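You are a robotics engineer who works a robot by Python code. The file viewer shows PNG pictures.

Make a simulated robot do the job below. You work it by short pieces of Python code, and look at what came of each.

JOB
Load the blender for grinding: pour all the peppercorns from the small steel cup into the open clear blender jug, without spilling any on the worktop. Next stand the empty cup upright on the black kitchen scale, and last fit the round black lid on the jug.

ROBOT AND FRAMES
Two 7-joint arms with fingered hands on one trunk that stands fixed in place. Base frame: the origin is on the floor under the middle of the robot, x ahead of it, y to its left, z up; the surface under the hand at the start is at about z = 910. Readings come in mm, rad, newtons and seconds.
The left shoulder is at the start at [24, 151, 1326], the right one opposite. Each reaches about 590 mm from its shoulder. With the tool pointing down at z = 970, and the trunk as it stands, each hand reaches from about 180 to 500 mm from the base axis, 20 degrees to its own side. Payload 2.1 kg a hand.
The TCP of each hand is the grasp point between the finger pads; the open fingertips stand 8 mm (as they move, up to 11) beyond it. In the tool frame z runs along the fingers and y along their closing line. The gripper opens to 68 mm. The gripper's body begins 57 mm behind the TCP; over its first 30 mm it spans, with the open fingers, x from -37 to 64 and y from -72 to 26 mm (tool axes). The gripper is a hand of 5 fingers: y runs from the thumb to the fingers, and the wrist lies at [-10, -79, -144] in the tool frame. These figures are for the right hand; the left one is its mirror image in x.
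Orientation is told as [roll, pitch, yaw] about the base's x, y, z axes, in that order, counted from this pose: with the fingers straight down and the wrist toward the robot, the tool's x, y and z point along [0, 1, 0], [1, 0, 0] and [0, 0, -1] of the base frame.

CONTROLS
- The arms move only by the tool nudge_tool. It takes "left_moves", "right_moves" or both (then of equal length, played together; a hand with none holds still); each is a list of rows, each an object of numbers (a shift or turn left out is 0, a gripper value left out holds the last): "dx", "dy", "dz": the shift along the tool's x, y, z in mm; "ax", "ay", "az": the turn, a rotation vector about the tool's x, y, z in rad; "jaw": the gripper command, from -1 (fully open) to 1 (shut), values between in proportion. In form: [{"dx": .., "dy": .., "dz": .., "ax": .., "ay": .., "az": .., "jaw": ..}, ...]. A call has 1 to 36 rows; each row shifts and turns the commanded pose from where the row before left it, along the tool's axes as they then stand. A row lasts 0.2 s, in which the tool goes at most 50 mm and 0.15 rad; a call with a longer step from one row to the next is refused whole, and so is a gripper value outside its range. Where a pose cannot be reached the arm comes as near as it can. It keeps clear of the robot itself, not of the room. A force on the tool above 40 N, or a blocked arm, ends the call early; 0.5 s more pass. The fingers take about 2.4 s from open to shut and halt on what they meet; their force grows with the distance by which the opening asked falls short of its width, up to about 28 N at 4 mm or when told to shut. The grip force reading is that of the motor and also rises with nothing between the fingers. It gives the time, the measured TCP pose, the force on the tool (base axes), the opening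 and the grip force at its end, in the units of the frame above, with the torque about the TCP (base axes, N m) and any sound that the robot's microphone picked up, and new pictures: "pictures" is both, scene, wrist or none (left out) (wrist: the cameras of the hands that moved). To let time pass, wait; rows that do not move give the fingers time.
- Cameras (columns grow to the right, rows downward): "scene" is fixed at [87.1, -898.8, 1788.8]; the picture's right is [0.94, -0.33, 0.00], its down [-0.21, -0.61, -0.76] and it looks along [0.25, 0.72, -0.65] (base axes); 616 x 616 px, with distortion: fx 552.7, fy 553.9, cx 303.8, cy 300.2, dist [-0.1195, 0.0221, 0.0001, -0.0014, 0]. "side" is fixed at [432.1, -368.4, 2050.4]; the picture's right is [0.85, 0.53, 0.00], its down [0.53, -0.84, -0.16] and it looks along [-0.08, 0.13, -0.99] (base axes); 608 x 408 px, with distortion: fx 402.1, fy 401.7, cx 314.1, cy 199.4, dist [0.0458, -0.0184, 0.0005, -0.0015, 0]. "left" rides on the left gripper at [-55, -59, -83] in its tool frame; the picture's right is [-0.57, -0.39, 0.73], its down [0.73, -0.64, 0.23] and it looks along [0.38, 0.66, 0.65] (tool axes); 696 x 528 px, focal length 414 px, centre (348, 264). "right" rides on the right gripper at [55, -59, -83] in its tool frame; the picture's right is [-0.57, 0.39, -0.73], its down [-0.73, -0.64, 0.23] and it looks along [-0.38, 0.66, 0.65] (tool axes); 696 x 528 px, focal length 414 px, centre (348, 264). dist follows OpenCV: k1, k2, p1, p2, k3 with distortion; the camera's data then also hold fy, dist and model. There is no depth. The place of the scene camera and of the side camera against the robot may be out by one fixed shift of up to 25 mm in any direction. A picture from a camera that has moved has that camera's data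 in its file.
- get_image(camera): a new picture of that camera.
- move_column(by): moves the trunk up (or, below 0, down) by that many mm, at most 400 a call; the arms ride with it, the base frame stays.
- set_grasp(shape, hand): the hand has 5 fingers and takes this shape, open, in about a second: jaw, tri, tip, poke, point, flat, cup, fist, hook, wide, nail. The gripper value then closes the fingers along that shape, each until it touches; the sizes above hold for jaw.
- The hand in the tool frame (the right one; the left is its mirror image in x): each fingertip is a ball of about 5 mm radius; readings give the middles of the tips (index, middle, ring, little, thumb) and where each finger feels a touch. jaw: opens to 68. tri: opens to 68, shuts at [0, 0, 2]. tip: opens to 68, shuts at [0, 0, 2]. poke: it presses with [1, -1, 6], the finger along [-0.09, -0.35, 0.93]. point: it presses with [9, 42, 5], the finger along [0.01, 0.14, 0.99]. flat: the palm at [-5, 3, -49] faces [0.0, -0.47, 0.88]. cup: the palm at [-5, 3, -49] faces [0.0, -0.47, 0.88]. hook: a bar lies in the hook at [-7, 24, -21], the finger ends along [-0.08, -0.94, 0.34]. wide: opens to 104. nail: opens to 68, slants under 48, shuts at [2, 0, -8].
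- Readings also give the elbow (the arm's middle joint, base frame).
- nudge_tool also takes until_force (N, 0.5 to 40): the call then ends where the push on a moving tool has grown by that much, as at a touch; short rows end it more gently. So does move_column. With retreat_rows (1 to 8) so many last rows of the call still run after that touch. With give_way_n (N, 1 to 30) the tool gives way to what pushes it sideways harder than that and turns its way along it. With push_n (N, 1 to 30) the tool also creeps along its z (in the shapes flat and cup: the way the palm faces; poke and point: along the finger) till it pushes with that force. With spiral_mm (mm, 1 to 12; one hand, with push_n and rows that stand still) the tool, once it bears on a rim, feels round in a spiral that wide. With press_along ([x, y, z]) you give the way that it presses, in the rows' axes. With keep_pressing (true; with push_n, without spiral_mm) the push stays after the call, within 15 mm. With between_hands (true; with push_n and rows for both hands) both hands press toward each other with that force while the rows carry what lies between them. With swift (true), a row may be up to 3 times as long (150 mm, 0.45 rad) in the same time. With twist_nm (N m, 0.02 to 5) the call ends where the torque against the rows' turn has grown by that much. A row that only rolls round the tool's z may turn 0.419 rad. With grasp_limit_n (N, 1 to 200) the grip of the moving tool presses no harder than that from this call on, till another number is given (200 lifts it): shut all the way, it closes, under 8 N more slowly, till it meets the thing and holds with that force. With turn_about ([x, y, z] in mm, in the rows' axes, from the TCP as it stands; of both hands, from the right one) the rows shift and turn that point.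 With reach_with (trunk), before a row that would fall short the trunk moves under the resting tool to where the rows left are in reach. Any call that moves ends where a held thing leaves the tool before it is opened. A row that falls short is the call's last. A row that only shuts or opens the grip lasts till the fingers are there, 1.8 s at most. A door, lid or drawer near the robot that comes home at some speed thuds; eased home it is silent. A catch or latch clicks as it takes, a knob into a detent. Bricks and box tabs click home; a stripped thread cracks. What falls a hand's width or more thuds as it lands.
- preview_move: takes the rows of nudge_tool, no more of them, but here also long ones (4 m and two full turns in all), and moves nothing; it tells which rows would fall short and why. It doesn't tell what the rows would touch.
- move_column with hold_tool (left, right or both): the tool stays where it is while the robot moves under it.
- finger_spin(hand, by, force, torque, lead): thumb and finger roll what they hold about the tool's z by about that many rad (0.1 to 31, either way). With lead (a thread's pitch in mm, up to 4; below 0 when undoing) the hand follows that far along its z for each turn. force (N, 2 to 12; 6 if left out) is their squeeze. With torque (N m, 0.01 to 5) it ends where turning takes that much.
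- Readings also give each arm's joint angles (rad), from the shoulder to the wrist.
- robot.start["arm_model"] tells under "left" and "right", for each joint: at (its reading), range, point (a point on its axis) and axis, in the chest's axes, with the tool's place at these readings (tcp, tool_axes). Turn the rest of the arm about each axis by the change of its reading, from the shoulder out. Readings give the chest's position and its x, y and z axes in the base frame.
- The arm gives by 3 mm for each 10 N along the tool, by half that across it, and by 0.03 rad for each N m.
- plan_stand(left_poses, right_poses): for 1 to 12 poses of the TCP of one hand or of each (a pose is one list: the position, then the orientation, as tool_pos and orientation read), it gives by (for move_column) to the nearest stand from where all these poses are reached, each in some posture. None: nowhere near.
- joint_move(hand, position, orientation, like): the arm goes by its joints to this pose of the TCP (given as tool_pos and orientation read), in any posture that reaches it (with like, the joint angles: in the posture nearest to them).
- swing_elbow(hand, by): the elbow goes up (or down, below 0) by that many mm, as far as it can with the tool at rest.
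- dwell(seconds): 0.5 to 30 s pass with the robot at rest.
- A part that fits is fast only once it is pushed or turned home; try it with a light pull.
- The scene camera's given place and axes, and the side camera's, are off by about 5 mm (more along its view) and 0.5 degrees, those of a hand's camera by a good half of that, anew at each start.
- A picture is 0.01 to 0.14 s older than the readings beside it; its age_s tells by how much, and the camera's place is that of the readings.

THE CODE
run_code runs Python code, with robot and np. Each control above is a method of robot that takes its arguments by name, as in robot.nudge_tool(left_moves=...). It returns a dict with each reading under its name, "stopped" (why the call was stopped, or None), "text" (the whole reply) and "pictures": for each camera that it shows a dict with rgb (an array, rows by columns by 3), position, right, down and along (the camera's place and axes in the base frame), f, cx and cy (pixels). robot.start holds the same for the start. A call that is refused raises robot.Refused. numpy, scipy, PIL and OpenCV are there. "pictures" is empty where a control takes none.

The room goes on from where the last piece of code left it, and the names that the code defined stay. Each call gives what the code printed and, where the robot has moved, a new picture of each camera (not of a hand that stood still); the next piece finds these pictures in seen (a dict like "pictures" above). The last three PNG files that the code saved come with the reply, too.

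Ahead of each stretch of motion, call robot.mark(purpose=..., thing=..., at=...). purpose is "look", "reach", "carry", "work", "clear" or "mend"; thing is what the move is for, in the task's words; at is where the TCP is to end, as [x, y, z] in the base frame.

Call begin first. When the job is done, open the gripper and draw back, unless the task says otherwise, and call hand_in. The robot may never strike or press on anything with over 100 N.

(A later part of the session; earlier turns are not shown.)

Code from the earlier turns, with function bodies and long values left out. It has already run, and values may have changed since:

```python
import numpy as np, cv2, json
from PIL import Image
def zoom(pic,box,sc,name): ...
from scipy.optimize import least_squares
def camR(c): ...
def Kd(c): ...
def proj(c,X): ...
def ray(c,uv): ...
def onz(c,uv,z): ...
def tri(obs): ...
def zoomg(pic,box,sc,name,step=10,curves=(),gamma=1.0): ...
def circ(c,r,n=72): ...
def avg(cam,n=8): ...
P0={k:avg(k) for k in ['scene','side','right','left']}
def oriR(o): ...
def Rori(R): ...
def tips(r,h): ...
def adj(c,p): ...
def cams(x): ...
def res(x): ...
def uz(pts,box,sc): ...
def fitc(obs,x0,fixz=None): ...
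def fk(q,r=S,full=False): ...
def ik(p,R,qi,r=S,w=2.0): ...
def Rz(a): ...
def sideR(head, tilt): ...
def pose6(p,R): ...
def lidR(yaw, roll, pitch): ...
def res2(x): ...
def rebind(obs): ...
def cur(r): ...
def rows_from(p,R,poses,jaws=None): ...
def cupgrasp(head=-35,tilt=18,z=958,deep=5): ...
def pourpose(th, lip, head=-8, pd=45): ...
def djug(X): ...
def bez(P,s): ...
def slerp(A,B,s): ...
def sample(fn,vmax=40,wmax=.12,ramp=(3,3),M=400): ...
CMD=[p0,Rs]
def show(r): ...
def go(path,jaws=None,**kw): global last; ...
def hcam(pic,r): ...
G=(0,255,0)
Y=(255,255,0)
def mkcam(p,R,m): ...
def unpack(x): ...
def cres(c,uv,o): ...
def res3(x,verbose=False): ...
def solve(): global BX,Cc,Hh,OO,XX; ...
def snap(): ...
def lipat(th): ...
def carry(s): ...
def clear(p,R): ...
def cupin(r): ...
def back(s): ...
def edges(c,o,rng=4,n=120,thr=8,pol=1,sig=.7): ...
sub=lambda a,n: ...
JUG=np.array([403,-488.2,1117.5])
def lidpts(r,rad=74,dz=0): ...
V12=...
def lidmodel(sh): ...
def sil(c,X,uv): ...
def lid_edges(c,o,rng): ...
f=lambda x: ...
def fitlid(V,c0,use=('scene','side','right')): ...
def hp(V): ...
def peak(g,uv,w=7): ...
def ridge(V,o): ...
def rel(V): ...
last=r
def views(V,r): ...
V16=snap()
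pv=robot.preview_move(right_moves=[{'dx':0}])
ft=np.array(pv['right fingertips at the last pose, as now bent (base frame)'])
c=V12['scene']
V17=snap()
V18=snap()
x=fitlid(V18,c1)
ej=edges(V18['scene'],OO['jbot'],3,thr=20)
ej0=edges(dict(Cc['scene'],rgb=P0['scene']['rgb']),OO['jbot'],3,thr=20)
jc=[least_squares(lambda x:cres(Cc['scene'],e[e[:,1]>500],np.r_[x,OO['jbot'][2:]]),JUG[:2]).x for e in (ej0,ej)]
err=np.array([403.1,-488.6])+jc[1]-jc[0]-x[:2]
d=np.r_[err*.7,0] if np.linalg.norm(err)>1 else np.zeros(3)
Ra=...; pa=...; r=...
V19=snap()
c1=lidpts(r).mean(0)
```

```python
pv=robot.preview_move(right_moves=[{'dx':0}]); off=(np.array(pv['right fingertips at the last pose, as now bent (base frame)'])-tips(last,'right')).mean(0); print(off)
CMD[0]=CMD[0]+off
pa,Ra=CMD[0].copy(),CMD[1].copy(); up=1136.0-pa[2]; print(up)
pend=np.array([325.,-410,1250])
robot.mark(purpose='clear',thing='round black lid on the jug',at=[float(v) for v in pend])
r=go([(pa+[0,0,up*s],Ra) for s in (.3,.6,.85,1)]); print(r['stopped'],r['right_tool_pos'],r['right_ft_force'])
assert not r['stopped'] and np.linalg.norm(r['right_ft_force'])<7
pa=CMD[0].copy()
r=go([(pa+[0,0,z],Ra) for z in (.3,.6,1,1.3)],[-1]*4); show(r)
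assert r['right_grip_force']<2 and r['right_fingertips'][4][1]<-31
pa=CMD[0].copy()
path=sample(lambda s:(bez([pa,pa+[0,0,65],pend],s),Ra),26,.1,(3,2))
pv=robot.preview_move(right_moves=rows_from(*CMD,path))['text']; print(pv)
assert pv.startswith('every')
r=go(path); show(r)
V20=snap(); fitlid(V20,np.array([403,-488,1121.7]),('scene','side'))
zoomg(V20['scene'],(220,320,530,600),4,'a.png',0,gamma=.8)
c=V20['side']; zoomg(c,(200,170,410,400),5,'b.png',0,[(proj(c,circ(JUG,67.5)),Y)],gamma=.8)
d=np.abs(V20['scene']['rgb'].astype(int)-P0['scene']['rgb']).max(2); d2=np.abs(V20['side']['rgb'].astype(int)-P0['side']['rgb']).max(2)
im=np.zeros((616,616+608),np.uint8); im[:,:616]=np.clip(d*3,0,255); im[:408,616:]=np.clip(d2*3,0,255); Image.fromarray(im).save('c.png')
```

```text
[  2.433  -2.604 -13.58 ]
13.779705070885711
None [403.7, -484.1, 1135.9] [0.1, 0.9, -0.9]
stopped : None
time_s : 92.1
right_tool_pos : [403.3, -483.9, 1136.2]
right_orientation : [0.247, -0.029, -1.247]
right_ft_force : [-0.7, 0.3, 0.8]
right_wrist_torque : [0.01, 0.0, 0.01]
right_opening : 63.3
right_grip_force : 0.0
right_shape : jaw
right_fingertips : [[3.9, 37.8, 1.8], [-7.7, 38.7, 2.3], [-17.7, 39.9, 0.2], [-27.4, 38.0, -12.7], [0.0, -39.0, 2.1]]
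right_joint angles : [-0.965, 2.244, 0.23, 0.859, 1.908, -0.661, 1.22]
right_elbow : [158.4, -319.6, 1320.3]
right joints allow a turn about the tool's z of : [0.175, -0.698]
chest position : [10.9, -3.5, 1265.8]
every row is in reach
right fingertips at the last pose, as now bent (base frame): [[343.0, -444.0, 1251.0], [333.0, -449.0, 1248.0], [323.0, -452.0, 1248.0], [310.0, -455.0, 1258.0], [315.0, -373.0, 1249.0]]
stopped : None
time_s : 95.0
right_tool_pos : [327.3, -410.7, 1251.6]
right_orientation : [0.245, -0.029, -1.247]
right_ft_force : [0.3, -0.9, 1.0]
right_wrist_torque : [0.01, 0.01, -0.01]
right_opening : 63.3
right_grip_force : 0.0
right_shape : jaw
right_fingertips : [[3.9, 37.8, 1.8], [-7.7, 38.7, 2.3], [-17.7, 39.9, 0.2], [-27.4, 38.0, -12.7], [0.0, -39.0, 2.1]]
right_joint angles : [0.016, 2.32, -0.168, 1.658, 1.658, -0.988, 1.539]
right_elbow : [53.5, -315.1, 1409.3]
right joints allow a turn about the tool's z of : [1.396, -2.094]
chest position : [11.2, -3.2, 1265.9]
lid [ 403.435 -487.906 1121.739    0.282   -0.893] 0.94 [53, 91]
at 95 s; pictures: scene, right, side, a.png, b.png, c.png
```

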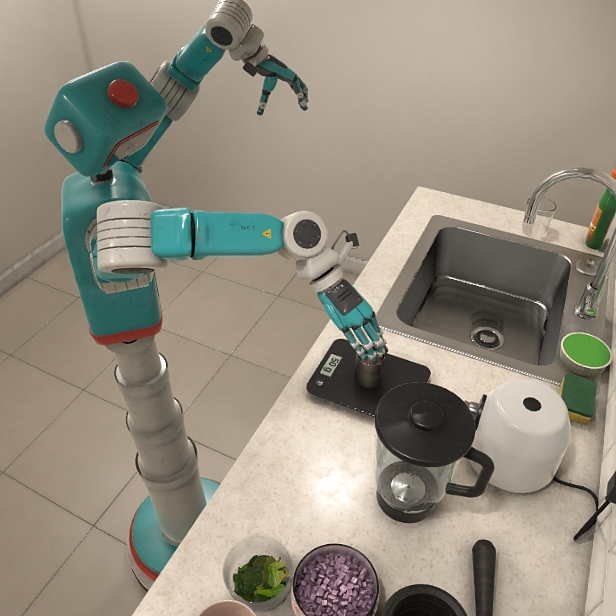

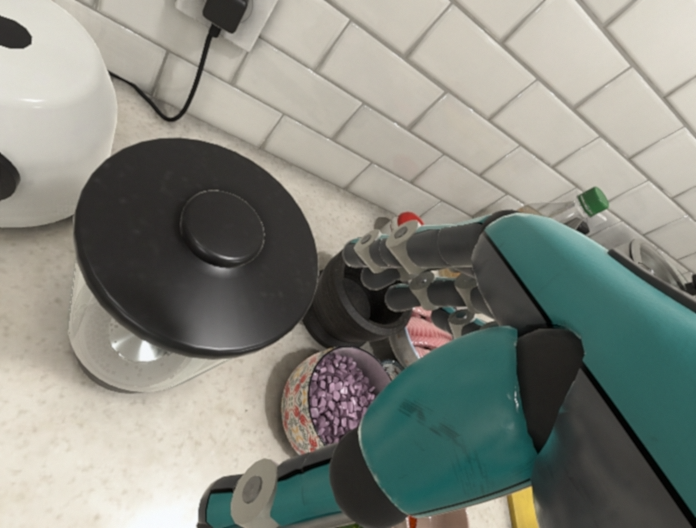

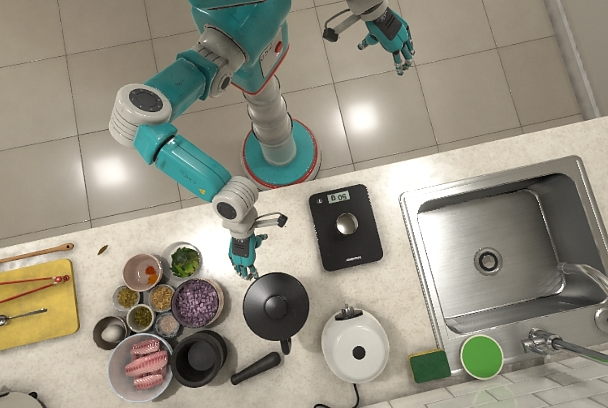

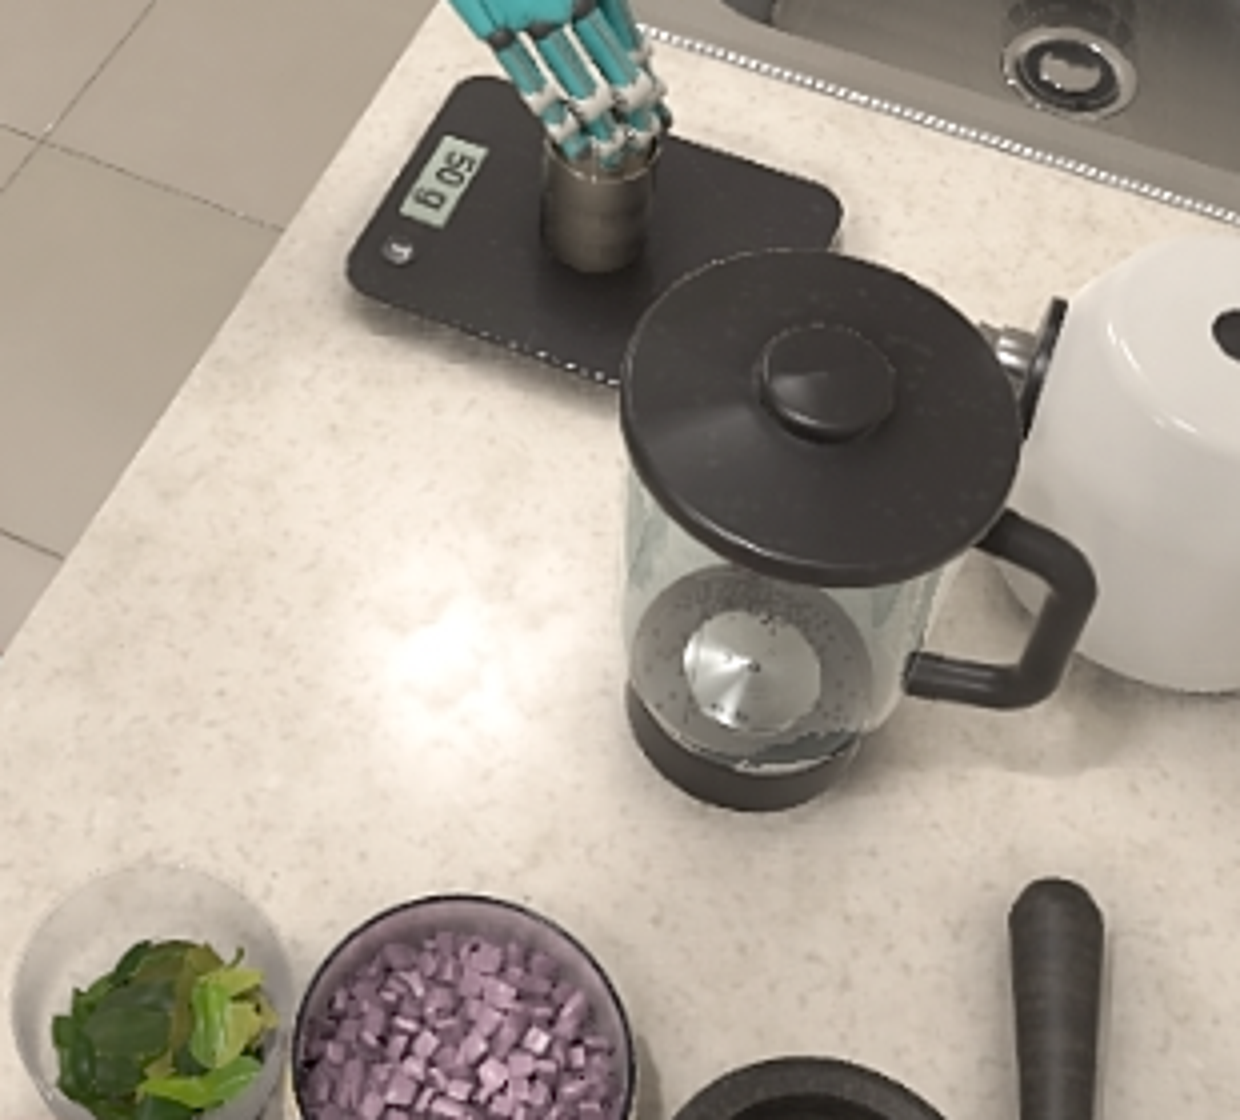

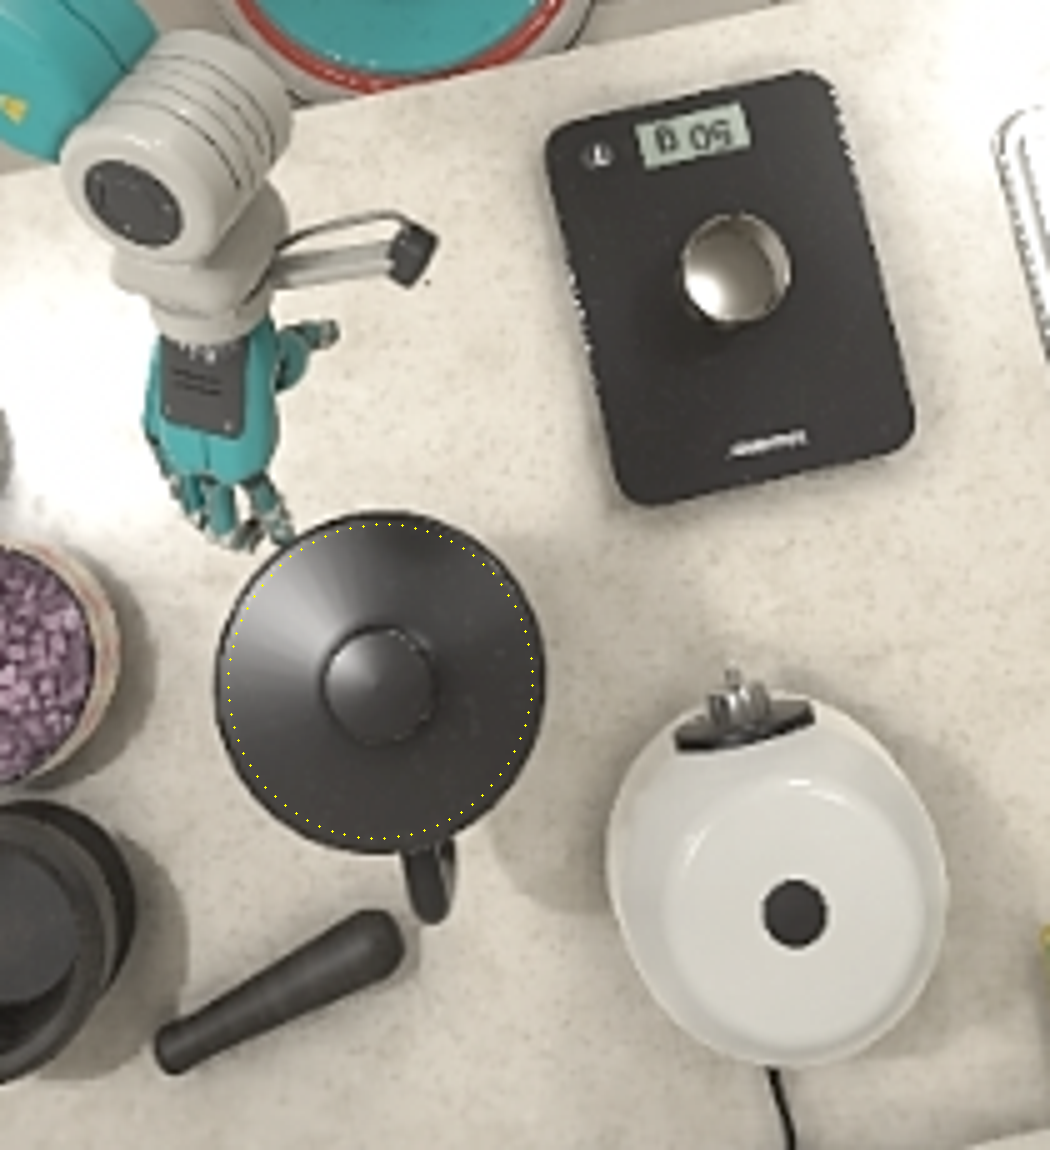

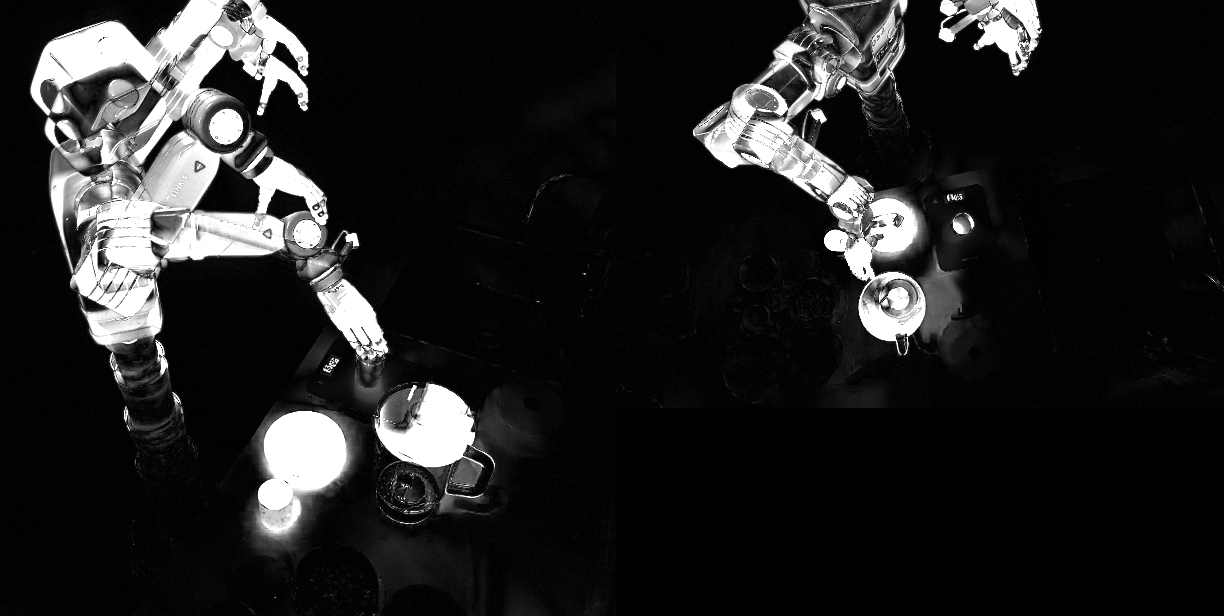

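```python
X_=onz(Cc['side'],uz([(427,283)],(200,170),5),910); u=proj(Cc['scene'],X_); print(X_,u)
zoomg(V20['scene'],(290,400,380,480),9,'a.png',0,[(proj(Cc['scene'],circ(X_[0],14,24)),G)])
zoomg(V20['scene'],(325,215,375,265),14,'b.png',0)
```

```text
[[ 302.332 -321.817  910.   ]] [[317.961 436.826]]
at 95 s; pictures: a.png, b.png
```

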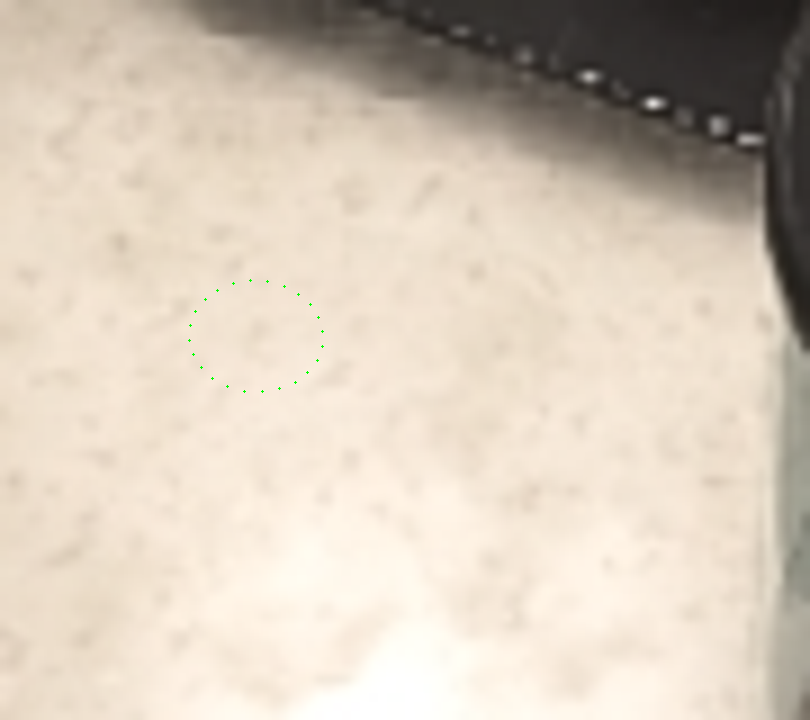

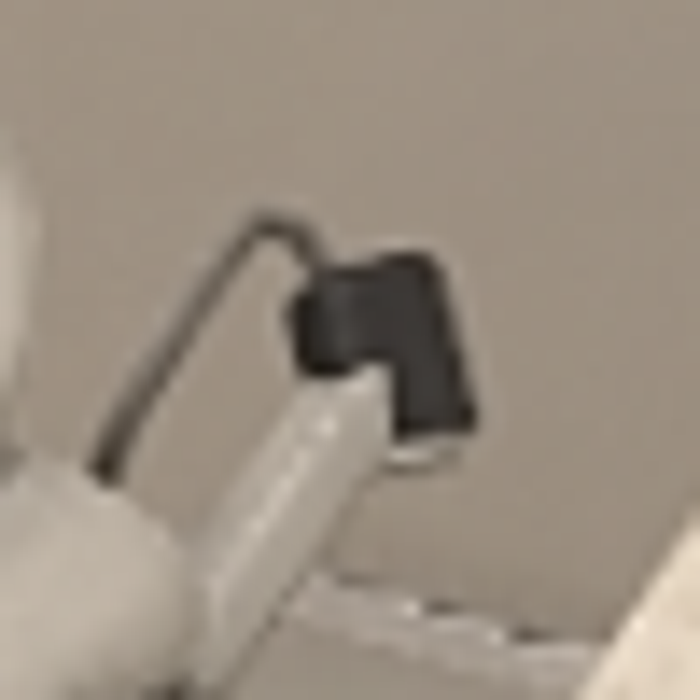

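Request:
hand_in()

```text
Handed in.
```

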